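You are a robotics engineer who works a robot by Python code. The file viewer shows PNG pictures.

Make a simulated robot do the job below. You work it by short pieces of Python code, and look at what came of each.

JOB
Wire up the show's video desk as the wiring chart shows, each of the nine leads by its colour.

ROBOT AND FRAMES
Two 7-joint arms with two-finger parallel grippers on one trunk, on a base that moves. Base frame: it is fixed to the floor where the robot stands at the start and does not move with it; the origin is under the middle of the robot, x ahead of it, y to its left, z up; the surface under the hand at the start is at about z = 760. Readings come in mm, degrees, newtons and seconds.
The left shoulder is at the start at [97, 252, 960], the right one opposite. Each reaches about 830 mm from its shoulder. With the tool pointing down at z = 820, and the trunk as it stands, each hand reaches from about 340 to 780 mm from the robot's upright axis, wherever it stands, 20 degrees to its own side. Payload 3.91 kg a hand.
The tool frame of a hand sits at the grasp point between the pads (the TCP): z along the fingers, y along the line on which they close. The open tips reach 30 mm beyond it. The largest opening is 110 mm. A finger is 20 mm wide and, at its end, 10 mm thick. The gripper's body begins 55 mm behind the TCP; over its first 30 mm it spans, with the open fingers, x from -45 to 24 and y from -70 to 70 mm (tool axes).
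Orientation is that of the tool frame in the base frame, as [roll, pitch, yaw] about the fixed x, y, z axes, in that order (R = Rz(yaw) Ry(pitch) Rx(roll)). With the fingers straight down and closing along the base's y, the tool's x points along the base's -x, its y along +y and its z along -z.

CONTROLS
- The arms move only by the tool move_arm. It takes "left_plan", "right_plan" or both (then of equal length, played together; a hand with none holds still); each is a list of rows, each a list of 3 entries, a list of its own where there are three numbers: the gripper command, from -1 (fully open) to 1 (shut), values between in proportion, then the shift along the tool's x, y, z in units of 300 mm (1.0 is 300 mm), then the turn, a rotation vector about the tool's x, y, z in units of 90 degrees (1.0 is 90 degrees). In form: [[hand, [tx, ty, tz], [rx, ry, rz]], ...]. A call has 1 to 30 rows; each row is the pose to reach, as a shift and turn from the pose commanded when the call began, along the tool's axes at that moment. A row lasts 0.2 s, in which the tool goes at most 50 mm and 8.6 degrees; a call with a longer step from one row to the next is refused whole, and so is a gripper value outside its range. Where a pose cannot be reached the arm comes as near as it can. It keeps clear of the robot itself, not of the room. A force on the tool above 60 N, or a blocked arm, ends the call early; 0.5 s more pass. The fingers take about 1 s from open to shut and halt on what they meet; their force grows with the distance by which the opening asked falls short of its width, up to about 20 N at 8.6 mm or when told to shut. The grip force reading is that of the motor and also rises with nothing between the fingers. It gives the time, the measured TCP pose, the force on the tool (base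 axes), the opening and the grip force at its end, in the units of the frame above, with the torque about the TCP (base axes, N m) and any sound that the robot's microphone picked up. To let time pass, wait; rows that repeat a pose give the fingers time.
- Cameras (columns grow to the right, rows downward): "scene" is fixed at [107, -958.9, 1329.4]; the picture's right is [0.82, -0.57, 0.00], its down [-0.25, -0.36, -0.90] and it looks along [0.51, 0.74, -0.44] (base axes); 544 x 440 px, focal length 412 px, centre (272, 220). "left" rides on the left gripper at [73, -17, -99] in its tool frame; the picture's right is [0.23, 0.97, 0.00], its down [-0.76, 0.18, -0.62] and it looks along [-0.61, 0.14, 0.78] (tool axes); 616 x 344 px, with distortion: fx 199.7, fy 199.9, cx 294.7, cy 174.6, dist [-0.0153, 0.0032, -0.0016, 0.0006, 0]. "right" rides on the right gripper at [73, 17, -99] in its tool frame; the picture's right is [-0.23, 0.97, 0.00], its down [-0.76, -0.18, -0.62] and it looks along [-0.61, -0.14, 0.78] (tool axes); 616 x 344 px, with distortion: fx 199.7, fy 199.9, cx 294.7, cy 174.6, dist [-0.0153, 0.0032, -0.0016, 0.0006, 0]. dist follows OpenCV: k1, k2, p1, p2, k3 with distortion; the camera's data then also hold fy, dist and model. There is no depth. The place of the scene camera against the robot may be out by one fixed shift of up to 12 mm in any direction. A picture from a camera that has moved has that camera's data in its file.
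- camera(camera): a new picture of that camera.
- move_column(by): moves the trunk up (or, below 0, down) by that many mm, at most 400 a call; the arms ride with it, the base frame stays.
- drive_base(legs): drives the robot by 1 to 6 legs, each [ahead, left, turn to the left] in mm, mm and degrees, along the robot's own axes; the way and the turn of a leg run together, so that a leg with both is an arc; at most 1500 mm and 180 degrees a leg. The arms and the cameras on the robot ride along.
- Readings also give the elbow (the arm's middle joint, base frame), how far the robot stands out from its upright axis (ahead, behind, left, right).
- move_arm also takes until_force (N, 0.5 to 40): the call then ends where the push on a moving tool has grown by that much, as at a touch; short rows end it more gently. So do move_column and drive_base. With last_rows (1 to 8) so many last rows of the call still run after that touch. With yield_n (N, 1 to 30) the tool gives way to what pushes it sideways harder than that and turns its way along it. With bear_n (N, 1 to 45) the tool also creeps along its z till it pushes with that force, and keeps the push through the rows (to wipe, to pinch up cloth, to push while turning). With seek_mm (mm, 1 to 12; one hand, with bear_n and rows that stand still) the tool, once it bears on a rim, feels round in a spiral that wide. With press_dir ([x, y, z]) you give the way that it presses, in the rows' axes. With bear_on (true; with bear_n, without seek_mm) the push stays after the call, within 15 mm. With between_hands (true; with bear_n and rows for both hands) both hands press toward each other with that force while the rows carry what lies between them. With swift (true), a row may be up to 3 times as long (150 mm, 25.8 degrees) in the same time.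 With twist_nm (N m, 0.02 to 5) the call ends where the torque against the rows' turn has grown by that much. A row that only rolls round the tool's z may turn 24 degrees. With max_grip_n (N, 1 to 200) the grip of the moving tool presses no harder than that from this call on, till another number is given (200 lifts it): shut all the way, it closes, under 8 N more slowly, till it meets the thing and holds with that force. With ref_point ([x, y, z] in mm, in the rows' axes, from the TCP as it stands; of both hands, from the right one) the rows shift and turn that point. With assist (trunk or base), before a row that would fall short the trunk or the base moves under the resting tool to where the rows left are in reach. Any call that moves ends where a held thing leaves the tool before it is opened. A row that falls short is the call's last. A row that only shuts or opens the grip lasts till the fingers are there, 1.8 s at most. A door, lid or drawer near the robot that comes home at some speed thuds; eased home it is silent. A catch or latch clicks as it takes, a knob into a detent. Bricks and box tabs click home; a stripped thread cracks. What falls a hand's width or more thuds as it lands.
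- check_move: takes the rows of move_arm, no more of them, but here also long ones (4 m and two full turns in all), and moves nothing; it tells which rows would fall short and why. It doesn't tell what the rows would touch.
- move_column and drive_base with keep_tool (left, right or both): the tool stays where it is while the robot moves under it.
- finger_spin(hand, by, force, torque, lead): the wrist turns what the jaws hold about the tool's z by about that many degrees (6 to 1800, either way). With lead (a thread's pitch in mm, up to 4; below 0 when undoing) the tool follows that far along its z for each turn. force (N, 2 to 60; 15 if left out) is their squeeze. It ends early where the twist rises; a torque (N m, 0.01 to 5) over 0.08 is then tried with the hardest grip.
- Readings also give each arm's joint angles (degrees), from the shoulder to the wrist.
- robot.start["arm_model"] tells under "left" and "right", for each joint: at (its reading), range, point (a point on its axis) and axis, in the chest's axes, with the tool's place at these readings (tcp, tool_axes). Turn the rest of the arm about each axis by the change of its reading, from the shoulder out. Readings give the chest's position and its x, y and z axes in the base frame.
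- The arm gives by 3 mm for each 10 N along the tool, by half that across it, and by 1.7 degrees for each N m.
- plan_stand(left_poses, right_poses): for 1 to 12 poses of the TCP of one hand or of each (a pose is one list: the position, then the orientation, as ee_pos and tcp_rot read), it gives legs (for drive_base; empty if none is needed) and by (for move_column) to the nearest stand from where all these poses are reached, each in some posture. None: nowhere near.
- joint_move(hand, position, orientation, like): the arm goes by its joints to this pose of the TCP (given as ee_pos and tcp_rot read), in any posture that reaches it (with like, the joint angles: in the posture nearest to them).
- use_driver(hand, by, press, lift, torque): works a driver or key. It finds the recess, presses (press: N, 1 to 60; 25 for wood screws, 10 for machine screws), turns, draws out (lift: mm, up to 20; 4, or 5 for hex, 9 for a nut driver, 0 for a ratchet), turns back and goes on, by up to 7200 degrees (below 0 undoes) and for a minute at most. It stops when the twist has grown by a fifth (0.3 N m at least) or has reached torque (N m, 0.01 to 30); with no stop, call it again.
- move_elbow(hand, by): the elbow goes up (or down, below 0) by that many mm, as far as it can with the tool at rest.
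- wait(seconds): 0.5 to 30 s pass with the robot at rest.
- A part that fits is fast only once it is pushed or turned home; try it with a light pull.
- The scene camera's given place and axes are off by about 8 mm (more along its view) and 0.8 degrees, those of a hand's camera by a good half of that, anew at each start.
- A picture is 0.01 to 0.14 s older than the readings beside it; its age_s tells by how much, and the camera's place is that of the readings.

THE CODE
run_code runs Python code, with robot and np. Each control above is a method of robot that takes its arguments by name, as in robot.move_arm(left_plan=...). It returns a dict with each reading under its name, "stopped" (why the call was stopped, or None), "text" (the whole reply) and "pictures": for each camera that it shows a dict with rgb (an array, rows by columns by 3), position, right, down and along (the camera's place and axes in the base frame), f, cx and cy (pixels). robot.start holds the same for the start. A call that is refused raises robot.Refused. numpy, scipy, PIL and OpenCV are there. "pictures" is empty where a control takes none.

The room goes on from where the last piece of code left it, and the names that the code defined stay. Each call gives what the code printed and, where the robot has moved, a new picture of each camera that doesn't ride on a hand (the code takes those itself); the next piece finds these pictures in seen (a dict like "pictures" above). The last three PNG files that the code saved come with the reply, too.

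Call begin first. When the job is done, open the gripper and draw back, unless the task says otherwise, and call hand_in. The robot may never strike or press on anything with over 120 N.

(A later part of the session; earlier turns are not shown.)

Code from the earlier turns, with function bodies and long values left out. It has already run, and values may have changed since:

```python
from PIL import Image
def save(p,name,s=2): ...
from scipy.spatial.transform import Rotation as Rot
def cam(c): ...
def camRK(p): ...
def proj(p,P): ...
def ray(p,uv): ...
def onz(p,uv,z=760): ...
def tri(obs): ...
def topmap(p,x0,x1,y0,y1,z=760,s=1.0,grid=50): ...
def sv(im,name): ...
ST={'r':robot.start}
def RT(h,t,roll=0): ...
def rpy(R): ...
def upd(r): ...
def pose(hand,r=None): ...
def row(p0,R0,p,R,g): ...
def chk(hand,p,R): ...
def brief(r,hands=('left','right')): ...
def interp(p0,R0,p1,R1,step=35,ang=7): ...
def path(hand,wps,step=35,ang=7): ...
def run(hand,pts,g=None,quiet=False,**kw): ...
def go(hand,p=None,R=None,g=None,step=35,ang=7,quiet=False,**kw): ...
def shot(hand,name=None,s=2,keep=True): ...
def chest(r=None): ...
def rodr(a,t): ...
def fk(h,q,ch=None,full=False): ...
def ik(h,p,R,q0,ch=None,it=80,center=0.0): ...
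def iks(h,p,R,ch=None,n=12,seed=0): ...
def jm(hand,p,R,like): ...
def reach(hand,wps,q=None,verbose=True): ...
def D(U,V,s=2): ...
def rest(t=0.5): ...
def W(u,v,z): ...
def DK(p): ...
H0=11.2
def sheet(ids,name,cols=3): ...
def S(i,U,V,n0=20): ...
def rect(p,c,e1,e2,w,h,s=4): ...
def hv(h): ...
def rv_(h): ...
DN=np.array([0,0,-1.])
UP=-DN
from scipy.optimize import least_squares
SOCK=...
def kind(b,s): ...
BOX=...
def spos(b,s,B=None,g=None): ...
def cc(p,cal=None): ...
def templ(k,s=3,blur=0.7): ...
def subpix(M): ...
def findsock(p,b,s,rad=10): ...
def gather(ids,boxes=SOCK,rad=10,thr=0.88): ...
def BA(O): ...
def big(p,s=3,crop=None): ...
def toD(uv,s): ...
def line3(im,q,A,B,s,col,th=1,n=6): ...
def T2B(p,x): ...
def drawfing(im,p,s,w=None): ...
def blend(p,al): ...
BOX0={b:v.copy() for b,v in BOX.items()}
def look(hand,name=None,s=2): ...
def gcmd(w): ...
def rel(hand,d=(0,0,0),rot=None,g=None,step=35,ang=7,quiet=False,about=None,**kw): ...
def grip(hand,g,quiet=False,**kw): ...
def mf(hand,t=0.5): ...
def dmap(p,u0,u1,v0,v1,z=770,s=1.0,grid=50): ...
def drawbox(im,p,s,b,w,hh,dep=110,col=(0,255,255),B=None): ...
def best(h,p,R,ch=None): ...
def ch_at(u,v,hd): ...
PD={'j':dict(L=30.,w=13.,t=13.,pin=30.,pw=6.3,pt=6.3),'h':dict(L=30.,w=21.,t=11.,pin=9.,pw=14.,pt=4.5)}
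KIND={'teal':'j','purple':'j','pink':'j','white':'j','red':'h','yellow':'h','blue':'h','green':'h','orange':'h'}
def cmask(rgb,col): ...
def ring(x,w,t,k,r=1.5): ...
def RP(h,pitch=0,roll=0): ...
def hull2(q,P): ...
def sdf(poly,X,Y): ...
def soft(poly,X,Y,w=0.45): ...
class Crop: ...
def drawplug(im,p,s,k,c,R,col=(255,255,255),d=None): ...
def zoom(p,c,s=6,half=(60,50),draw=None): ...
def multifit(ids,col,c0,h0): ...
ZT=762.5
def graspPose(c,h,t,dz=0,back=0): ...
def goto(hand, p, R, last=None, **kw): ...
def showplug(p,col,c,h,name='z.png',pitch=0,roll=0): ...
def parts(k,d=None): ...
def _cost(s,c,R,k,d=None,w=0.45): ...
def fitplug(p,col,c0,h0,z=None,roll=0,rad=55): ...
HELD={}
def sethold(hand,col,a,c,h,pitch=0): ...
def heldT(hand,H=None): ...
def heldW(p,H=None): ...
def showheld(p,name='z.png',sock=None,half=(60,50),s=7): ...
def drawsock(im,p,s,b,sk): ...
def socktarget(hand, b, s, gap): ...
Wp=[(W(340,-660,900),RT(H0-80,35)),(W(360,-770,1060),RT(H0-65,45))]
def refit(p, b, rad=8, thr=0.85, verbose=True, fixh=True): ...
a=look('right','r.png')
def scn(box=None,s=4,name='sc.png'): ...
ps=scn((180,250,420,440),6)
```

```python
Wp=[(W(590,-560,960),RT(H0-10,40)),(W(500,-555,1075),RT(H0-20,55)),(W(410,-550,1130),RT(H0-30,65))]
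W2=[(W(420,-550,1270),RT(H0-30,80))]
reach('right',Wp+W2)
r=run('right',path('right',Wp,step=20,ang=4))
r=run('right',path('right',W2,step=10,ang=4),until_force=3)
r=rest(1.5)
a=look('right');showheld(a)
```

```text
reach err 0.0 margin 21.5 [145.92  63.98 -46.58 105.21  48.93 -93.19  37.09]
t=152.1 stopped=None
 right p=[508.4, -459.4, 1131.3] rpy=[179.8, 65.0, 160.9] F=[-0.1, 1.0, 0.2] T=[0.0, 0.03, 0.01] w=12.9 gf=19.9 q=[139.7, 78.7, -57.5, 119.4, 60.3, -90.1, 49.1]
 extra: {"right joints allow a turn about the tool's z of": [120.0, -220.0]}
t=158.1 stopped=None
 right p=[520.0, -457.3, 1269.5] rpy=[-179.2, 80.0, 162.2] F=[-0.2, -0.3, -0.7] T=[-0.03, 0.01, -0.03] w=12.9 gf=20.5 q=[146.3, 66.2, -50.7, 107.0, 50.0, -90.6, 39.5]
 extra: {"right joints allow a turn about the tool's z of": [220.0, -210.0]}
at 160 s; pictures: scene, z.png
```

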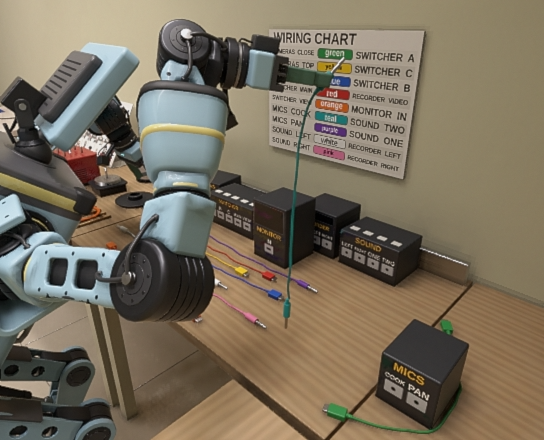

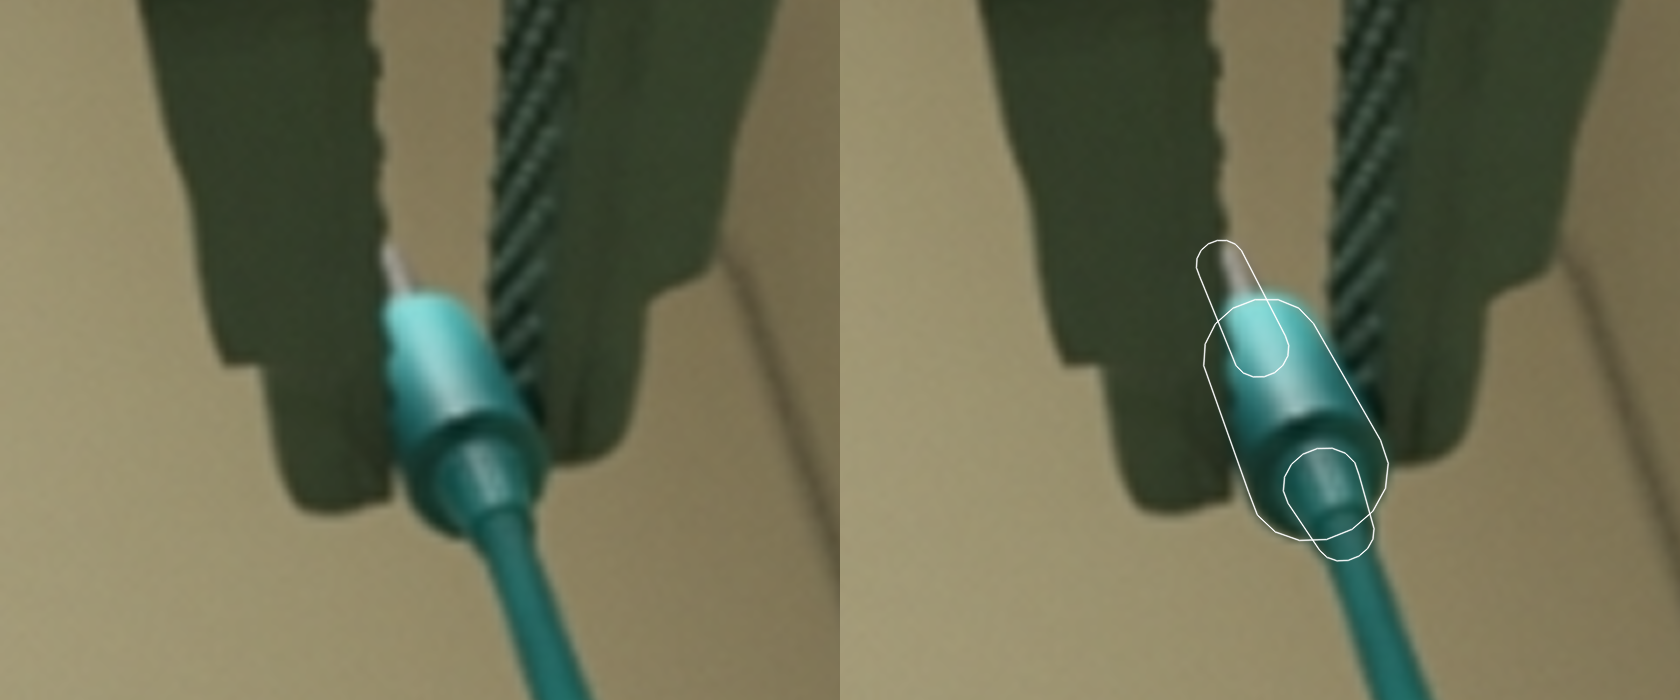

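```python
Wp=[(W(470,-680,1260),RT(H0-30,80)),(W(470,-670,1222),RT(H0-30,80)),(W(460,-570,1160),RT(H0-20,75)),(W(470,-480,1080),RT(H0-10,65))]
reach('right',Wp)
r=run('right',path('right',Wp[:1],step=12,ang=4),quiet=True); r=rest(2)
r=run('right',path('right',Wp[1:],step=12,ang=4)); r=rest(1)
```

```text
reach err 0.0 margin 22.0 [118.16  74.98 -45.99 122.04  62.53 -74.01  43.28]
t=170.9 stopped=None
 right p=[554.3, -376.5, 1080.2] rpy=[179.7, 65.0, -179.0] F=[-0.9, -0.2, 0.4] T=[0.0, 0.03, 0.01] w=12.9 gf=20.0 q=[120.6, 75.0, -48.6, 122.1, 62.7, -73.8, 44.0]
 extra: {"right joints allow a turn about the tool's z of": [130.0, -220.0]}
at 172 s; pictures: scene
```

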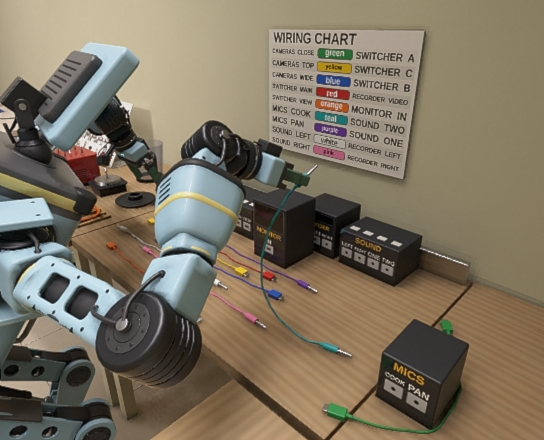

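```python
Wp=[(W(560,-480,950),RT(H0-5,45))]
r=run('right',path('right',Wp,step=12,ang=3),quiet=True); r=rest(1); scn(None,2,'sc.png')
r=run('right',path('right',[(W(610,-530,860),RT(H0,35)),socktarget('right','snd','2',20)],step=12,ang=3))
a=look('right');showheld(a,sock=('snd','2'),half=(70,50),s=6)
O=refit(a,'snd')
```

```text
t=179.7 stopped=None
 right p=[746.9, -432.4, 821.5] rpy=[179.7, 32.1, -169.3] F=[-0.7, -0.2, -0.7] T=[0.02, 0.0, 0.02] w=12.9 gf=19.8 q=[112.0, 44.1, -61.0, 56.0, 72.8, -67.6, -3.4]
 extra: {"right joints allow a turn about the tool's z of": [180.0, -170.0]}
[('L', 0.98, array([-0.79, -0.15])), ('R', 0.98, array([-0.77, -0.2 ])), ('1', 0.97, array([-0.79, -0.24]))]
at 180 s; pictures: scene, sc.png, z.png
```

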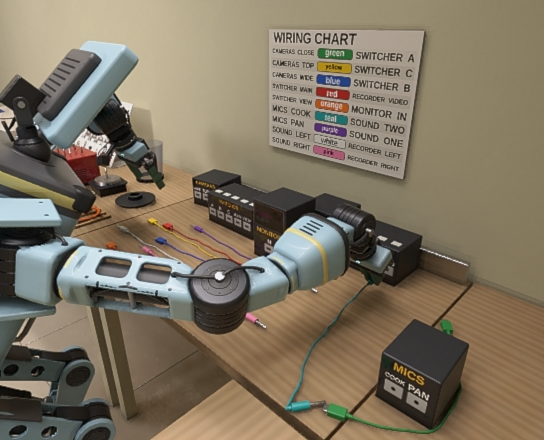

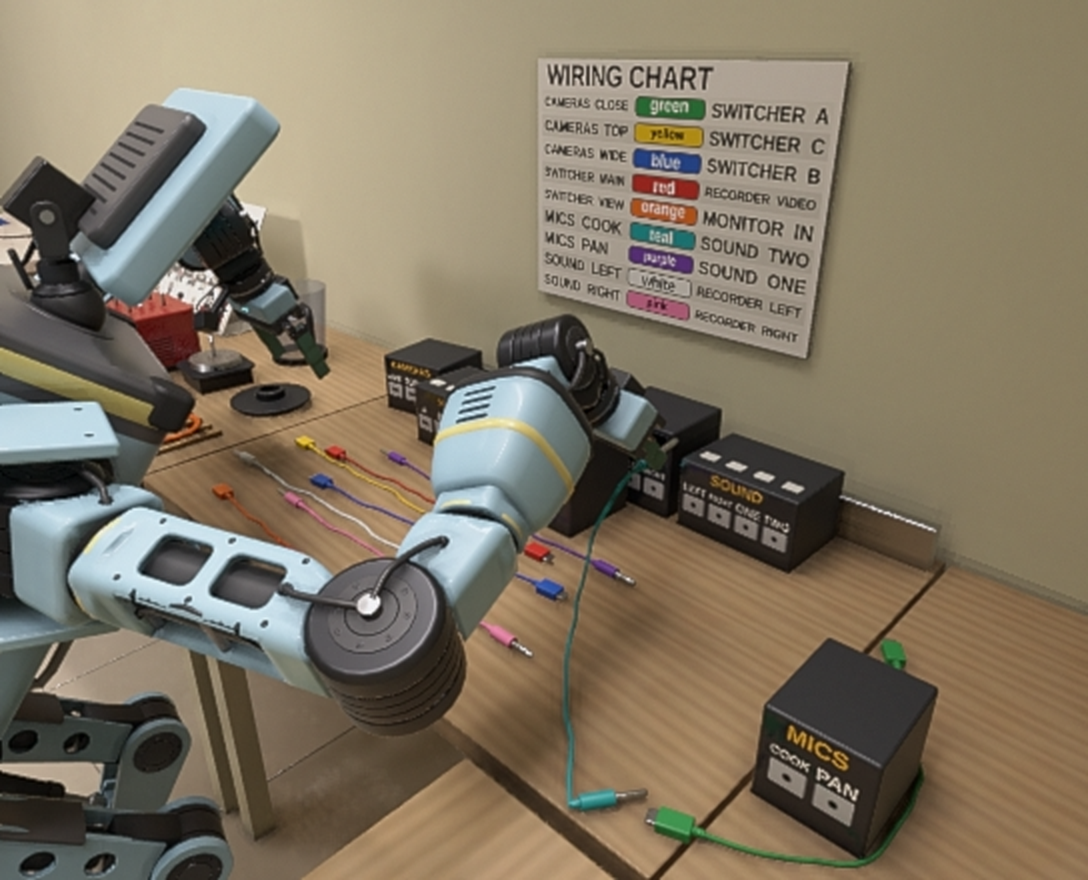

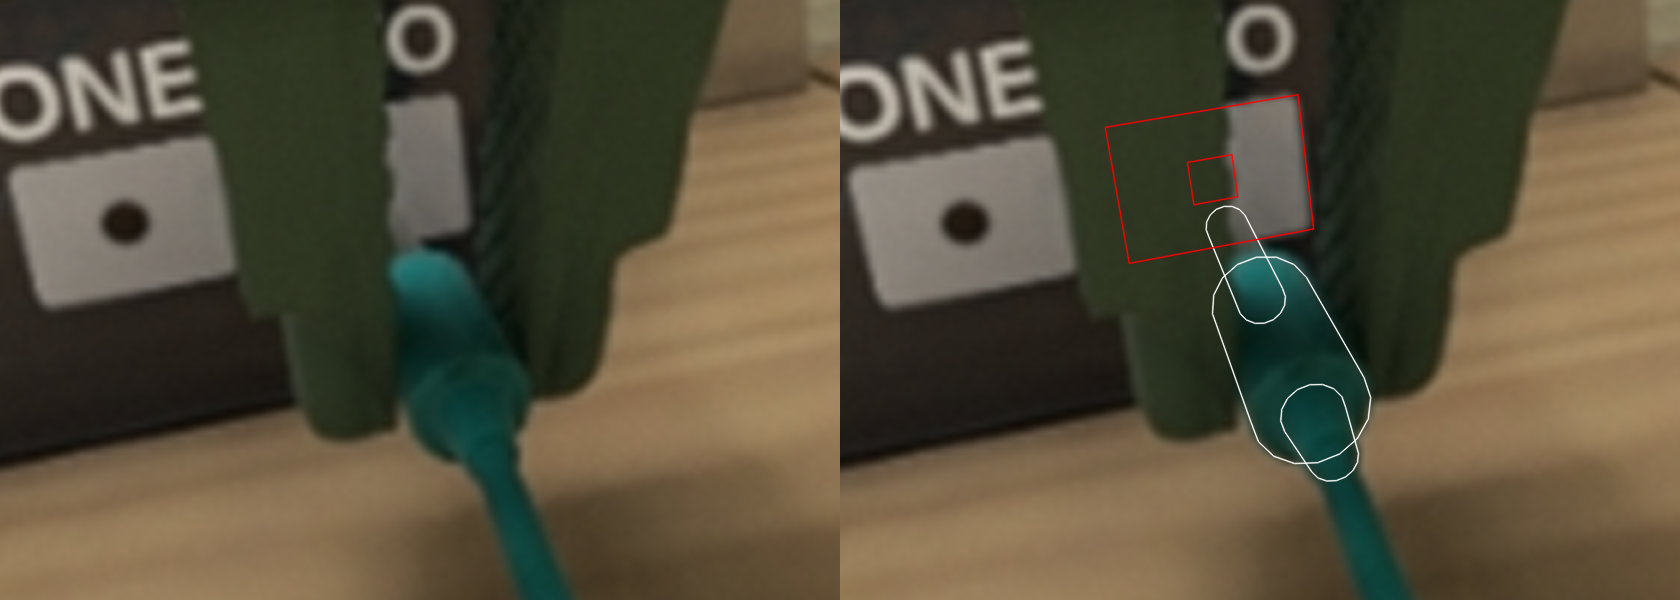

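```python
def tiperr(p,b,s,O=None):
    # (ahead, right, up) from the held tip to the socket, as this picture sees it
    O=refit(p,b,verbose=False) if O is None else O
    off=np.mean([o[3] for o in O],0) if O else np.zeros(2)
    e=rv_(BOX[b][2]);f=hv(BOX[b][2])
    sk=spos(b,s)+e*off[0]+DN*off[1]
    c,R=heldW(p);tip=c+R[:,0]*(15+PD[KIND[HELD[p['hand']]['col']]]['pin'])
    d=sk-tip
    ang=Rot.from_matrix(RP(BOX[b][2])@R.T).as_rotvec(degrees=True)
    return np.array([d@f,d@e,d[2]]),ang,len(O),tip
def bmove(hand,b,ahead=0,right=0,up=0,**kw):
    return rel(hand,hv(BOX[b][2])*ahead+rv_(BOX[b][2])*right+UP*up,**kw)
def bf(hand,b,t=0.5):
    F=mf(hand,t); return np.array([F@hv(BOX[b][2]),F@rv_(BOX[b][2]),F[2]])
def align(hand,b,s,gap=4,n=2):
    for k in range(n+1):
        p=look(hand);d,ang,m,tip=tiperr(p,b,s);print('err',d,'ang',ang,'plates',m)
        if k==n or (abs(d[0]-gap)<1.5 and np.abs(d[1:]).max()<0.4): break
        bmove(hand,b,d[0]-gap,d[1],d[2],rot=ang if np.abs(ang).max()>0.5 else None,about=tip,step=8,quiet=True)
    return p,d
a,d=align('right','snd','2')
F0=bf('right','snd');print(F0)
p0=pose('right')[0]
r=bmove('right','snd',d[0]+8,step=1.5,until_force=4)
print(bf('right','snd')-F0)
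a=look('right');print(tiperr(a,'snd','2')[:3]);showheld(a,sock=('snd','2'),half=(70,50),s=6)
```

```text
err [20.11  0.36  0.31] ang [-0.14 -0.16  0.04] plates 3
err [ 3.65 -1.02  0.13] ang [-0.18 -0.13  0.03] plates 3
err [ 3.29 -0.53  0.15] ang [-0.25 -0.13  0.01] plates 3
[0.19 0.14 0.09]
t=185.0 stopped=stopped in row 4 (right hand): the force on the tool changed by as much as was asked; the commanded pose now lies on the row's line, as far along as the tool got
 right p=[764.7, -430.2, 821.8] rpy=[179.8, 32.0, -169.2] F=[-0.7, 0.7, 0.6] T=[0.01, -0.03, -0.03] w=12.9 gf=20.2 q=[113.9, 39.6, -60.7, 48.0, 72.5, -67.2, -7.1]
 extra: {"right joints allow a turn about the tool's z of": [180.0, -160.0], 'stopped in row 4 (right hand)': "the force on the tool changed by as much as was asked; the commanded pose now lies on the row's line, as far along as the tool got"}
[-0.38 -0.59  0.16]
(array([ 1.89, -0.12, -0.31]), array([-0.19, -0.11, -0.05]), 3)
at 186 s; pictures: scene, z.png
```

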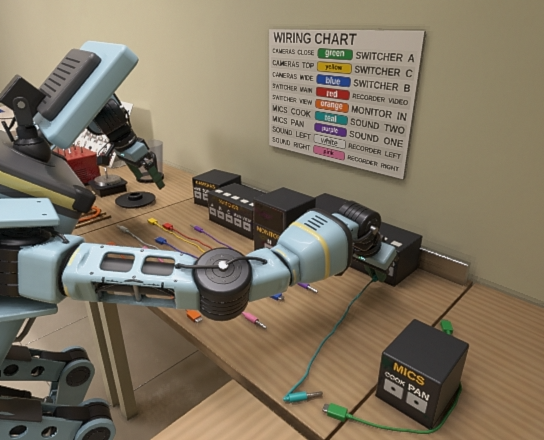

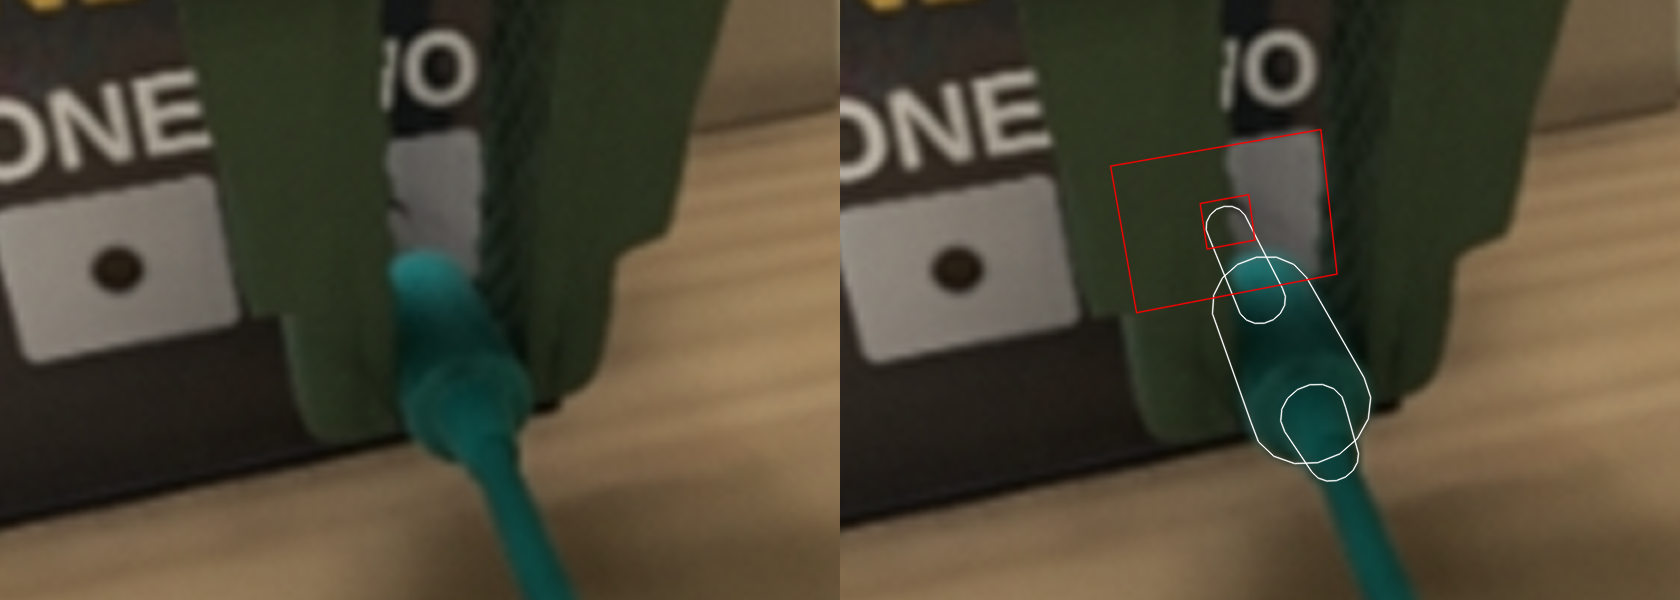

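```python
for k in range(3):
    r=bmove('right','snd',1.0,quiet=True); print(bf('right','snd')-F0,ST['r']['right_wrist_torque'],DK(pose('right')[0]))
a=look('right');print(tiperr(a,'snd','2')[:3]);showheld(a,sock=('snd','2'),half=(40,35),s=10)
```

```text
[-2.22 -0.99  0.95] [0.05, 0.01, 0.04] [ 668.24 -569.85  823.8 ]
[-1.38 -0.63  1.02] [0.03, 0.0, 0.02] [ 668.24 -569.85  823.8 ]
[-1.93 -0.98  2.01] [0.04, -0.08, 0.01] [ 669.16 -569.83  823.8 ]
(array([ 1.21, -0.15, -1.74]), array([-0.17,  0.05, -0.08]), 3)
at 189 s; pictures: scene, z.png
```

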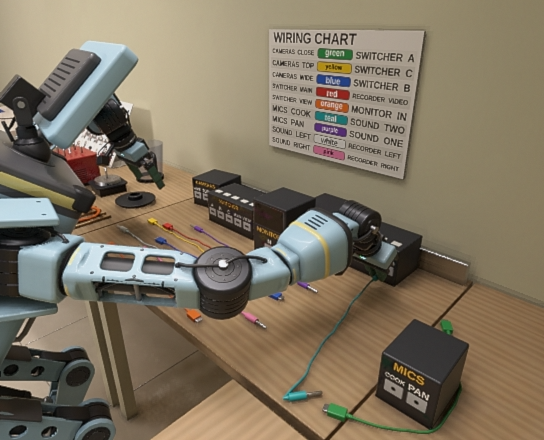

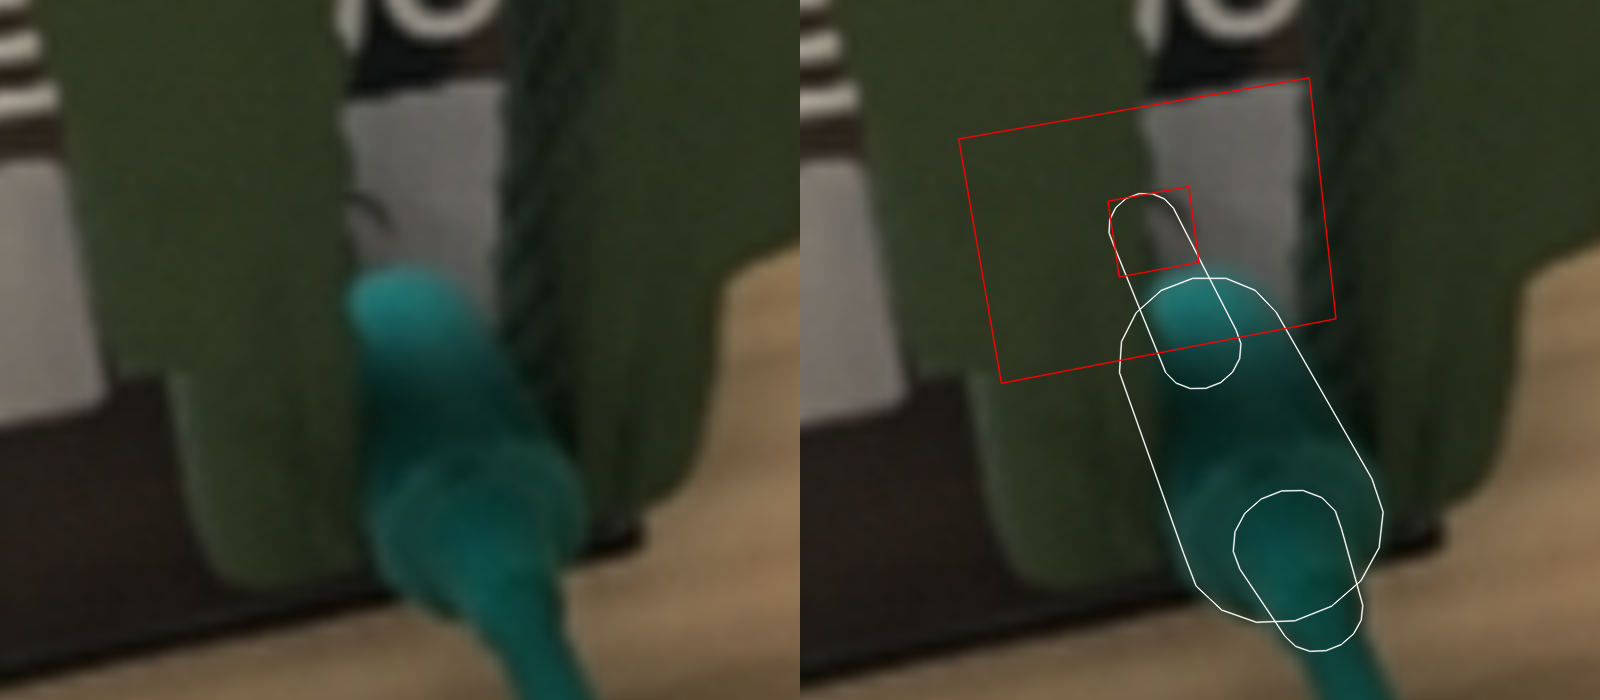

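```python
def push(hand,b,F0,total,step=2.0,fmax=8,gain=0.25):
    f=hv(BOX[b][2]);e=rv_(BOX[b][2]);p0=pose(hand)[0];F=bf(hand,b)-F0;done=0
    while done<total-1e-6 and -F[0]<fmax:
        st=min(step if -F[0]<fmax-4 else 1.0,total-done)
        lat=np.clip(F[1:]*gain,-0.8,0.8)
        r=bmove(hand,b,st,lat[0],lat[1],quiet=True);done+=st
        snd={k:v for k,v in r.items() if 'sound' in k or 'click' in str(v) and k!='text' or 'heard' in k}
        r2=rest();Fm=np.array(r2[hand+'_mean force']);F=np.array([Fm@f,Fm@e,Fm[2]])-F0
        snd.update({k:v for k,v in r2.items() if 'sound' in k or 'heard' in k})
        d=pose(hand)[0]-p0
        print('cmd %.1f'%done,'moved',np.array([d@f,d@e,d[2]]),'F',F,'w',r2[hand+'_width'],snd or '')
        if r['stopped']: break
    return F
F=push('right','snd',F0,14)
a=look('right');print(tiperr(a,'snd','2')[:3]);showheld(a,sock=('snd','2'),half=(40,35),s=10)
```

```text
cmd 2.0 moved [ 2.02  0.08 -0.8 ] F [-0.77 -1.29  0.44] w 12.9 
cmd 4.0 moved [2.18 0.32 0.5 ] F [-0.43 -1.1  -0.16] w 12.9 
cmd 6.0 moved [ 5.79 -1.53  0.  ] F [-1.69 -0.53 -0.22] w 12.9 
cmd 8.0 moved [ 6.41 -0.5  -0.8 ] F [-2.69 -0.52 -0.7 ] w 12.9 
cmd 10.0 moved [ 6.93 -1.11  0.5 ] F [-4.89 -0.35  0.52] w 12.9 
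cmd 11.0 moved [10.12 -0.19 -1.2 ] F [-2.62 -0.98 -0.74] w 12.9 
cmd 13.0 moved [12.43 -0.56  0.2 ] F [-3.13 -0.3   0.52] w 12.9 
cmd 14.0 moved [11.37 -0.36 -0.1 ] F [-2.78 -0.79 -0.14] w 12.9 
(array([-13.35,   0.32,  -1.54]), array([-0.11, -0.26, -0.02]), 3)
at 198 s; pictures: scene, z.png
```

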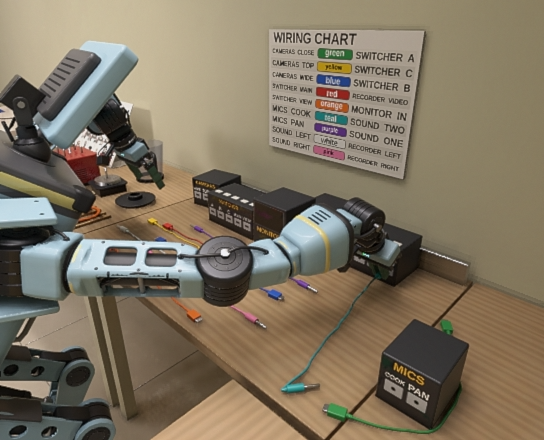

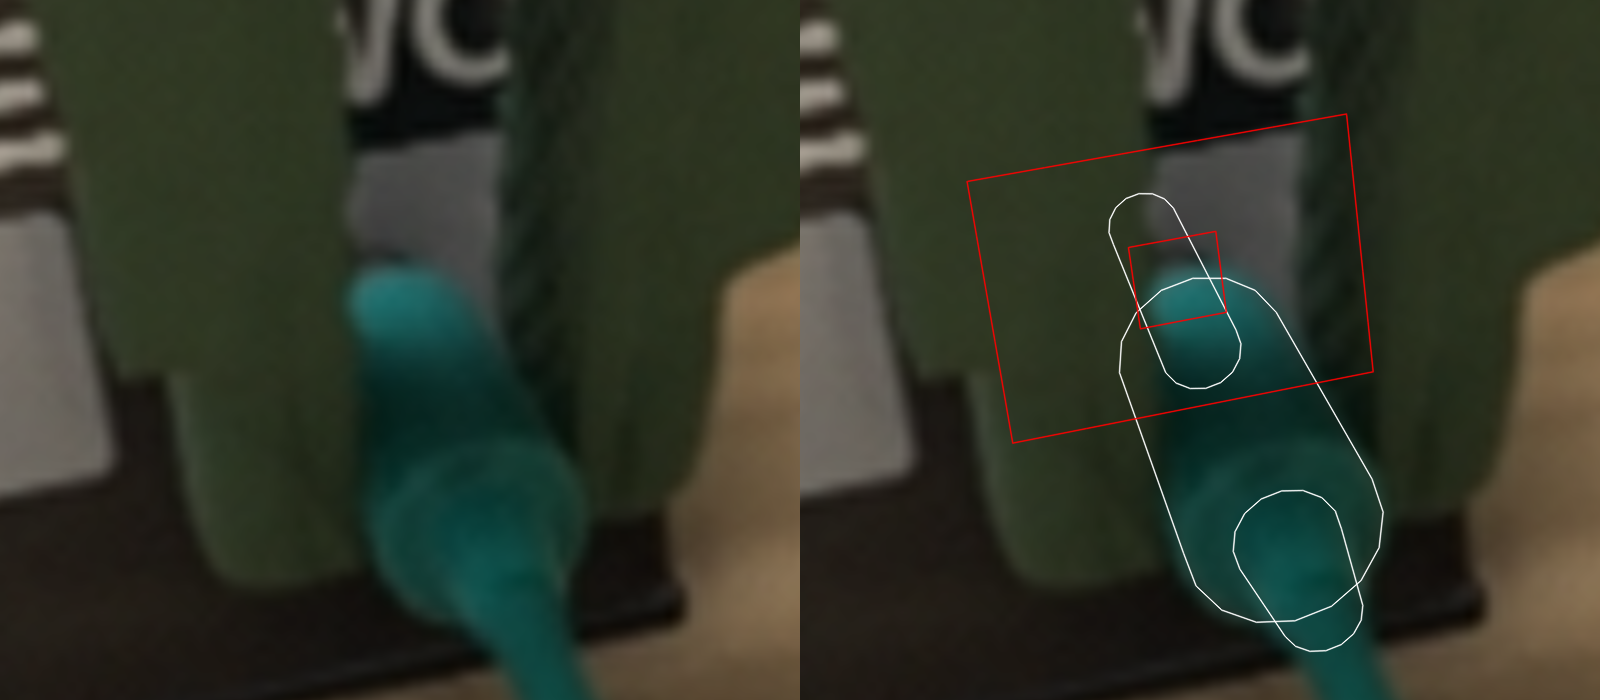

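```python
F=push('right','snd',F0,22,fmax=12)
a=look('right');print(tiperr(a,'snd','2')[:3]);showheld(a,sock=('snd','2'),half=(40,35),s=10); refit(a,'snd');
```

```text
cmd 2.0 moved [ 3.92 -0.77  1.  ] F [-6.21 -0.89  1.79] w 12.9 
cmd 4.0 moved [ 3.84 -0.38 -0.7 ] F [-9.24 -1.1   1.4 ] w 12.9 
cmd 5.0 moved [ 4.27 -0.5  -0.6 ] F [-10.56  -0.72   1.46] w 12.9 
cmd 6.0 moved [ 4.33 -0.29  0.8 ] F [-11.17  -0.71   0.16] w 12.9 
cmd 7.0 moved [ 4.66 -0.43  0.9 ] F [-11.88  -0.34  -0.18] w 12.9 
cmd 8.0 moved [ 7.47 -0.7   0.2 ] F [-8.92 -0.13 -0.17] w 12.9 
cmd 9.0 moved [ 8.71 -0.26  1.3 ] F [-8.68  0.05 -0.19] w 12.9 
cmd 10.0 moved [11.06  0.19  1.7 ] F [-9.39  0.34  0.43] w 12.9 
cmd 11.0 moved [11.06  0.19  1.7 ] F [-8.99  0.73 -0.21] w 12.9 
cmd 12.0 moved [13.16 -0.12  0.  ] F [-8.54 -0.91 -0.09] w 12.9 
cmd 13.0 moved [13.28 -0.19  0.  ] F [-9.38 -0.26  0.34] w 12.9 
cmd 14.0 moved [13.85  0.02  0.  ] F [-9.18  0.8  -0.11] w 12.9 {'heard': 'snap'}
cmd 15.0 moved [13.99 -1.28  1.4 ] F [-9.28  1.21 -0.8 ] w 12.9 
cmd 16.0 moved [14.55 -0.97  0.  ] F [-10.87  -0.71  -0.48] w 12.9 
cmd 17.0 moved [14.98 -0.58  0.  ] F [-12.67   0.1   -0.21] w 12.9 
(array([-27.4 ,   0.6 ,  -1.14]), array([ 0.02, -0.74,  0.14]), 3)
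[('L', 0.98, array([ 0.13, -0.18])), ('R', 0.98, array([-0.06, -0.32])), ('1', 0.96, array([-0.31, -0.4 ]))]
at 213 s; pictures: scene, z.png
```

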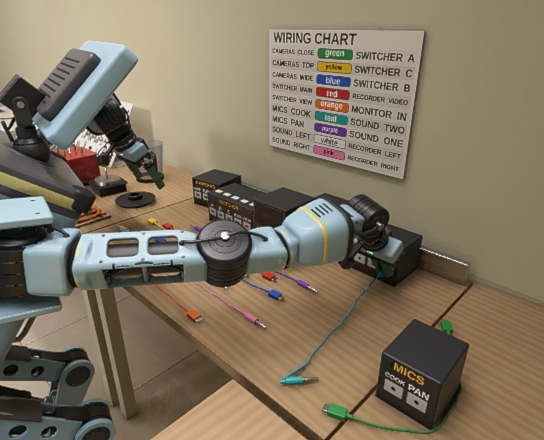

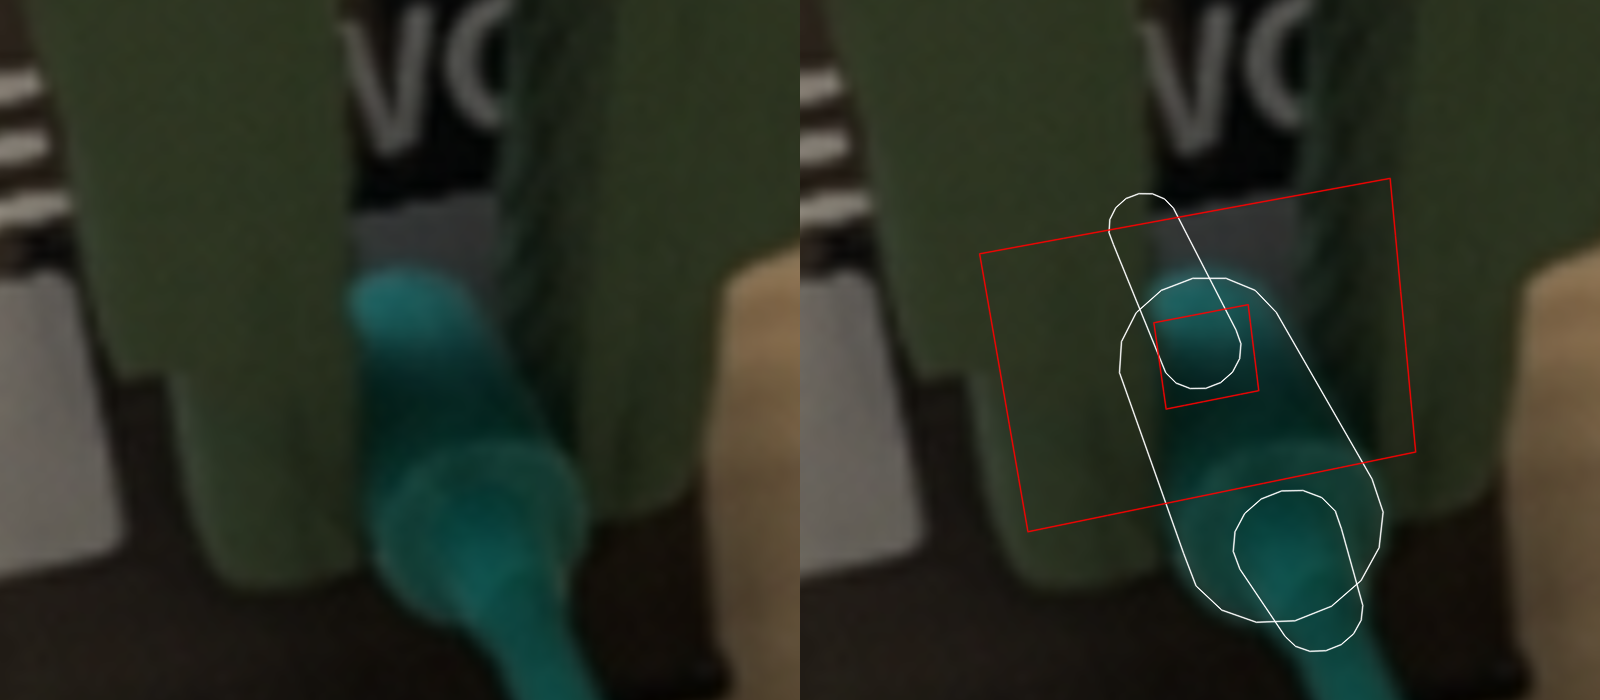

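```python
F=push('right','snd',F0,1.5,fmax=16)
def release(hand,b,F0,w=24):
    for k in range(3):
        F=bf(hand,b)-F0
        if np.abs(F).max()<1.5: break
        bmove(hand,b,np.clip(F[0]*0.25,-3,3),F[1]*0.2,F[2]*0.2,quiet=True)
    print('before opening',F)
    grip(hand,gcmd(w),quiet=True)
    bmove(hand,b,-6,0,25,step=8,quiet=True)
    r=bmove(hand,b,-20,0,35,step=15,quiet=True)
    HELD.pop(hand,None)
def seat(p,b,s,col,name='z.png'):
    k=KIND[col];O=refit(p,b,verbose=False);off=np.mean([o[3] for o in O],0) if O else np.zeros(2)
    c=spos(b,s)+rv_(BOX[b][2])*off[0]+DN*off[1]-hv(BOX[b][2])*15
    dr=lambda im,s_: drawplug(im,p,s_,k,c,RP(BOX[b][2]))
    im=np.hstack([zoom(p,c,8,(50,40)),zoom(p,c,8,(50,40),dr)])
    if name: sv(im,name)
    return im
release('right','snd',F0)
r=go('right',W(660,-560,900),RT(H0+10,15),g=gcmd(90),quiet=True)
a=look('right','r.png');seat(a,'snd','2','teal');
```

```text
cmd 1.0 moved [0.26 0.25 0.  ] F [-13.39  -0.72   1.08] w 12.9 
cmd 1.5 moved [1.14 0.93 0.  ] F [-13.61   1.21   0.22] w 12.9 
before opening [-1.31  2.82 -0.32]
at 223 s; pictures: scene, r.png, z.png
```

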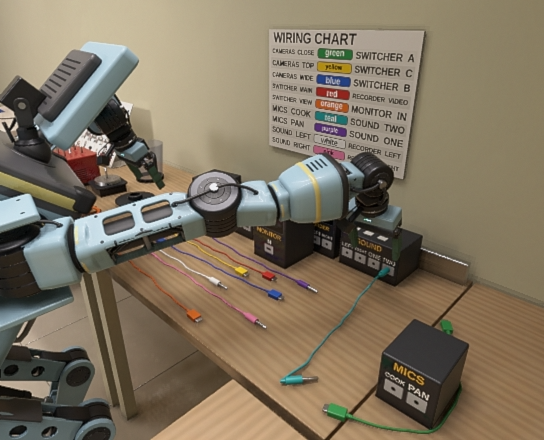

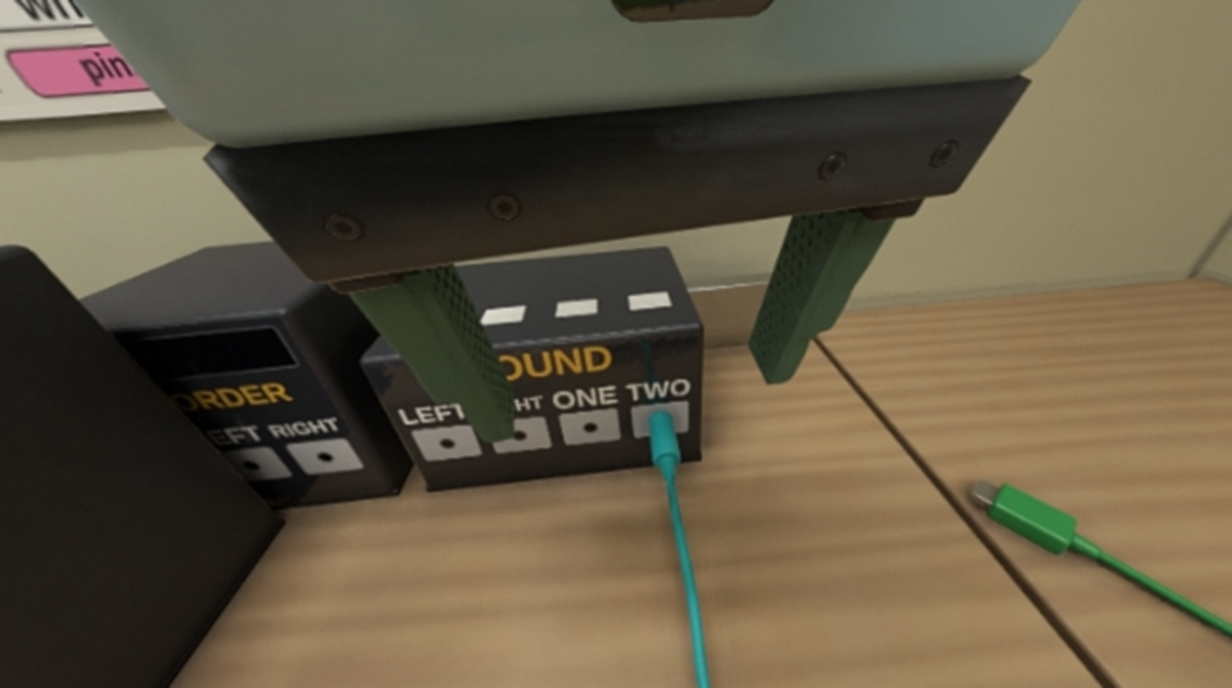

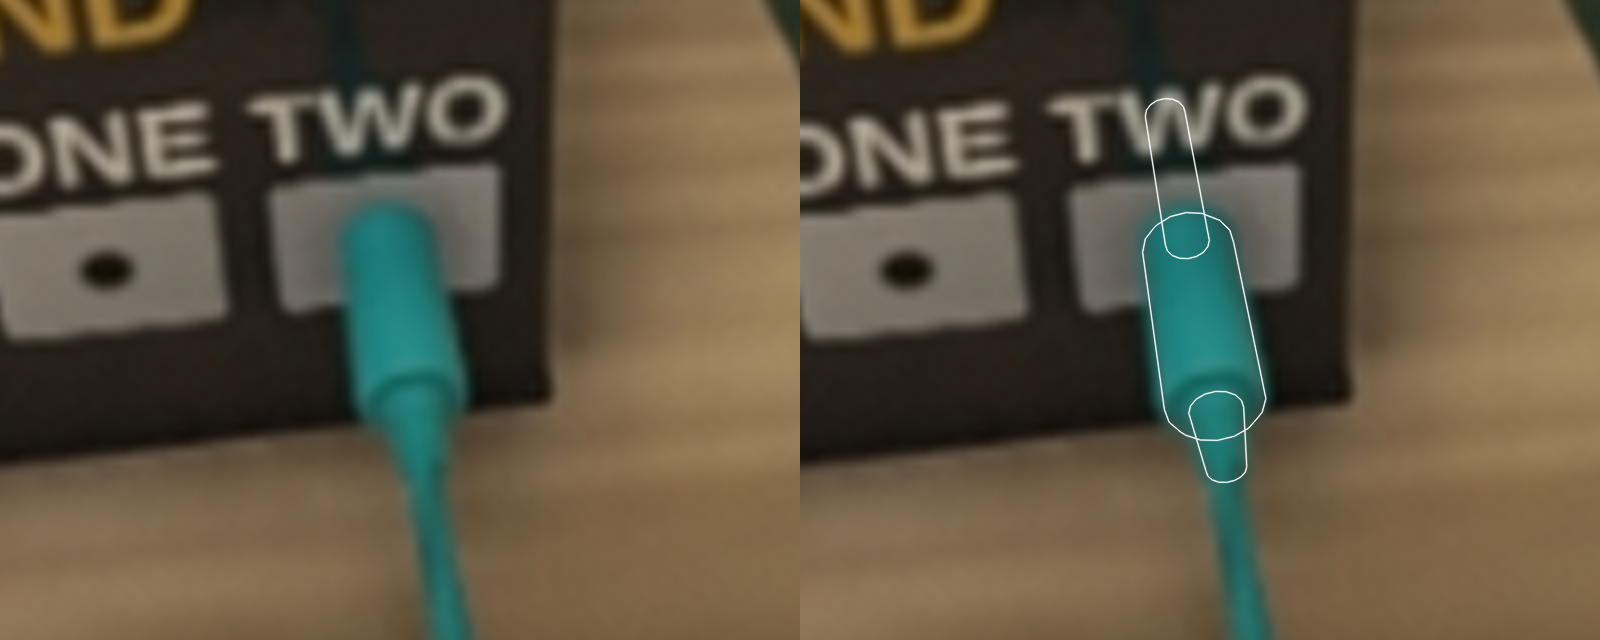

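```python
refit(a,'snd');refit(a,'rec')
r=go('right',W(470,-430,980),RT(H0,25),quiet=True)
d=W(0,-130,0)
r=upd(robot.drive_base(legs=[[float(d[0]),float(d[1]),0],[0,0,H0]]));brief(r);print(r['robot x, y, heading'],r['chest position'],r['stands out'])
a=look('right','r.png');refit(a,'snd');refit(a,'mon');b=look('left','l.png');refit(b,'sw');refit(b,'cam');
```

```text
[('L', 0.98, array([ 0.44, -0.01])), ('1', 0.98, array([ 0.65, -0.9 ]))]
[('R', 0.97, array([-1.46, -0.78]))]
t=228.1 stopped=None
 left p=[419.3, 95.4, 959.9] rpy=[-179.8, 24.8, -157.4] F=[-0.5, 0.2, 0.3] T=[0.03, 0.01, 0.01] w=109.8 gf=0.0 q=[153.5, 38.9, -88.2, 130.6, 94.0, -95.8, 102.0]
 right p=[626.8, -350.0, 977.5] rpy=[179.7, 24.9, -157.6] F=[0.1, 1.0, 0.4] T=[0.01, -0.01, 0.01] w=89.9 gf=0.1 q=[121.5, 60.5, -54.3, 108.7, 83.2, -100.1, 33.2]
[25.0, -130.5, 11.3] [98.3, -116.2, 1000.4] [577.0, 321.0, 500.0, 608.0]
[('L', 0.98, array([2.27, 0.87])), ('R', 0.98, array([2.24, 0.3 ])), ('1', 0.98, array([1.98, 0.24]))]
[('I', 0.97, array([1.11, 0.75]))]
[('A', 0.97, array([-0.2 ,  0.11])), ('B', 0.97, array([-0.26,  0.1 ])), ('V', 0.97, array([-0.34,  0.18]))]
[('W', 0.96, array([-0.34,  0.01])), ('T', 0.96, array([-0.14,  0.  ])), ('C', 0.96, array([-0.26,  0.06]))]
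at 229 s; pictures: scene, r.png, l.png
```

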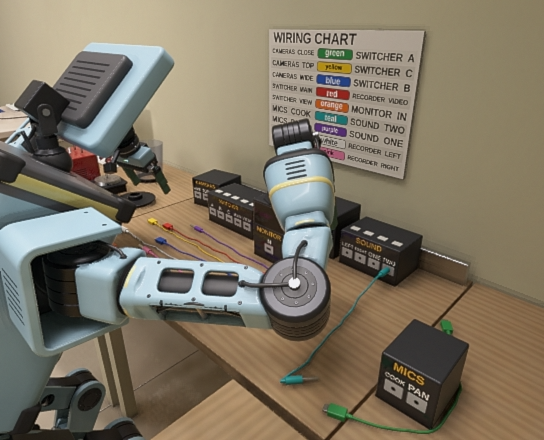

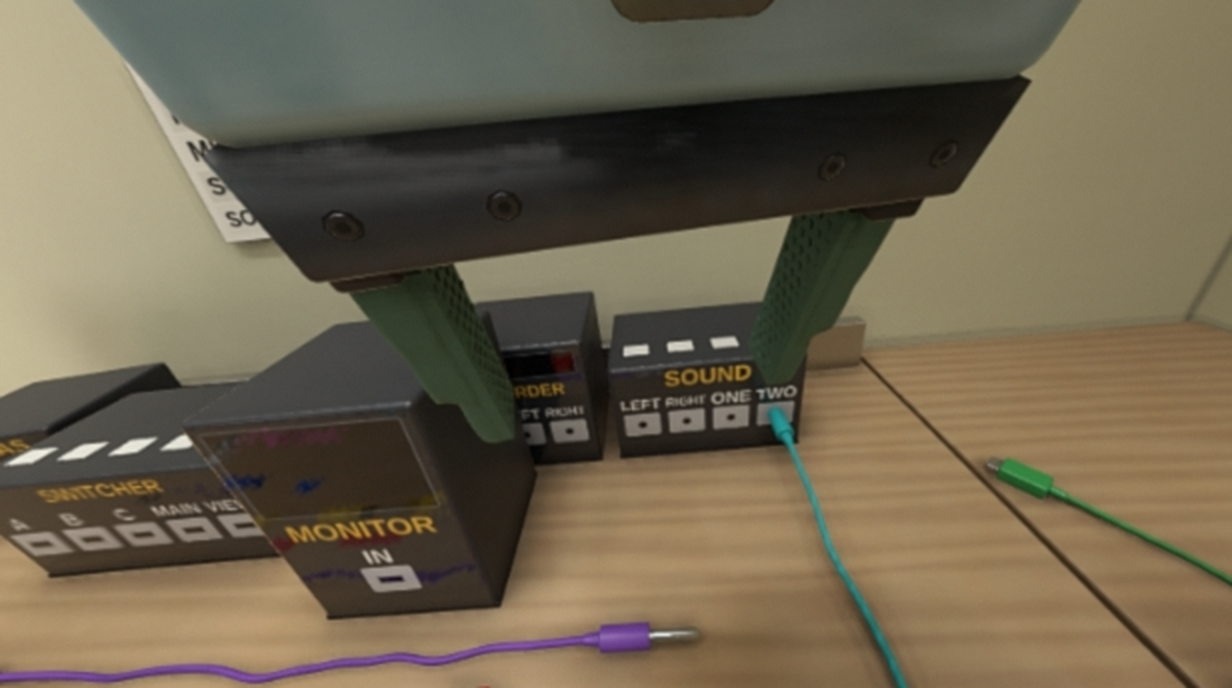

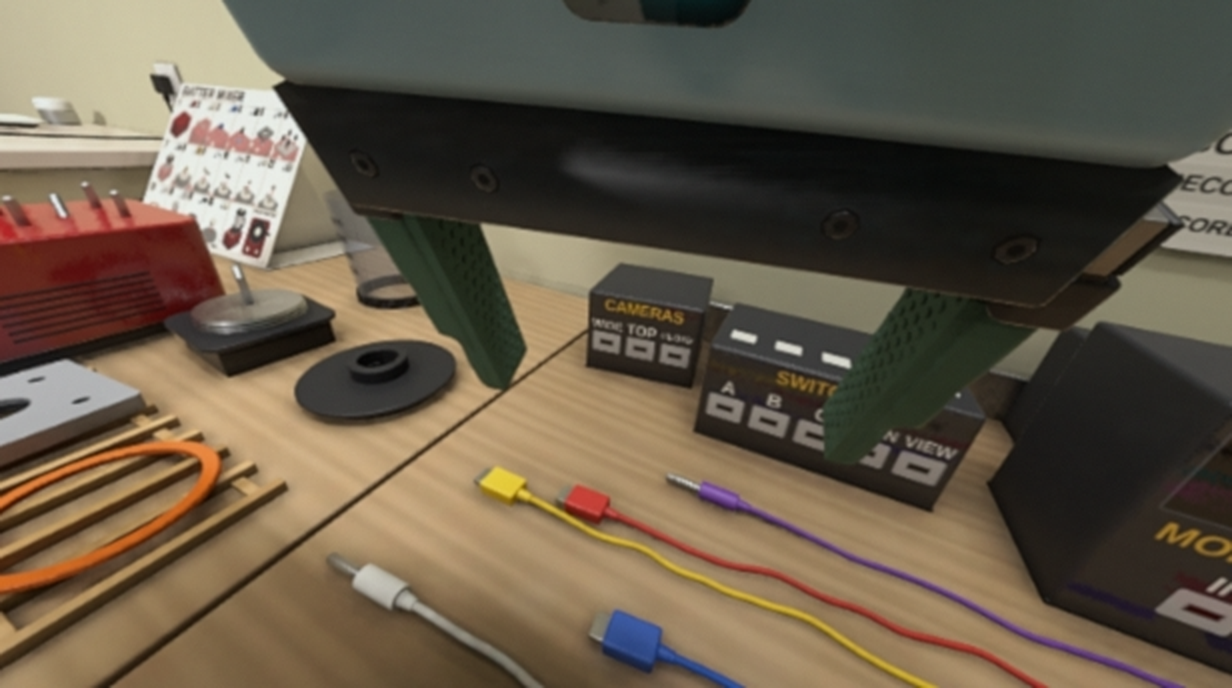

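```python
def locbox(b,views,rad=12,thr=0.85,fixh=False):
    for it in range(3):
        O=[(p,s,f[0],f[1]) for p in views for s in SOCK[b] for f in [findsock(p,b,s,rad if it==0 else 5)] if f and f[1]>thr]
        if not O: print(b,'no plates'); return
        B0=BOX[b].copy()
        wh=10 if (fixh or len({o[1] for o in O})<2) else 0.03
        f=lambda x:np.r_[np.ravel([proj(cc(p),spos(b,s,x))-uv for p,s,uv,sc in O]),(x[2]-B0[2])*wh]
        s=least_squares(f,B0,loss='soft_l1',f_scale=0.5);BOX[b]=s.x
    c=np.r_[BOX[b][:2],0]+hv(BOX[b][2])*57;c0=np.r_[BOX0[b][:2],0]+hv(BOX0[b][2])*57
    print(b,'face',DK(np.r_[BOX[b][:2],0])[:2],'h %.1f'%BOX[b][2],'n',len(O),'res %.2f'%np.abs(s.fun).max(),'| from start',DK(c-c0)[:2],'%.1f mm %.1f deg'%(np.linalg.norm(c-c0),BOX[b][2]-BOX0[b][2]))
DIM={'cam':(130,100),'sw':(210,100),'mon':(120,165),'rec':(130,125),'snd':(170,100),'mic':(100,100)}
r=go('left',W(450,60,960),RT(H0,25),quiet=True)
r=go('right',W(400,-770,930),RT(H0,15),g=-1,quiet=True); a=look('right','r.png')
locbox('mic',[a])
Bm=BOX['mic'];cm=np.r_[Bm[:2],0]+hv(Bm[2])*52
Wp=[(cm+[0,0,835],RT(Bm[2],30)),(W(470,-656,835),RT(H0,30)),(W(723+52,-656,835),RT(H0,30))]
reach('right',Wp); print(best('right',W(700,-676,822),RT(H0,30)))
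print(chk('right',*Wp[2])['text'])
```

```text
mic face [ 404.66 -786.63] h 13.0 n 2 res 0.11 | from start [-176.06 -201.85] 267.8 mm 1.2 deg
reach err 12.4 margin 0.0 [127.62  25.25 -61.76   2.    74.08 -64.39 -26.99]
(array([120.57,  56.61, -77.99,  56.93,  83.52, -64.03,  -0.21]), np.float64(2.295933109715336e-13), np.float64(49.42613966637845))
right hand would fall short: row 1 (row 1: the arm is stretched; short by 13.0 mm and 0.0 degrees; the last pose is in reach with the trunk moved by -50.0 mm; with assist the robot looks for a place from which the rows are in reach)
at 233 s; pictures: scene, r.png
```

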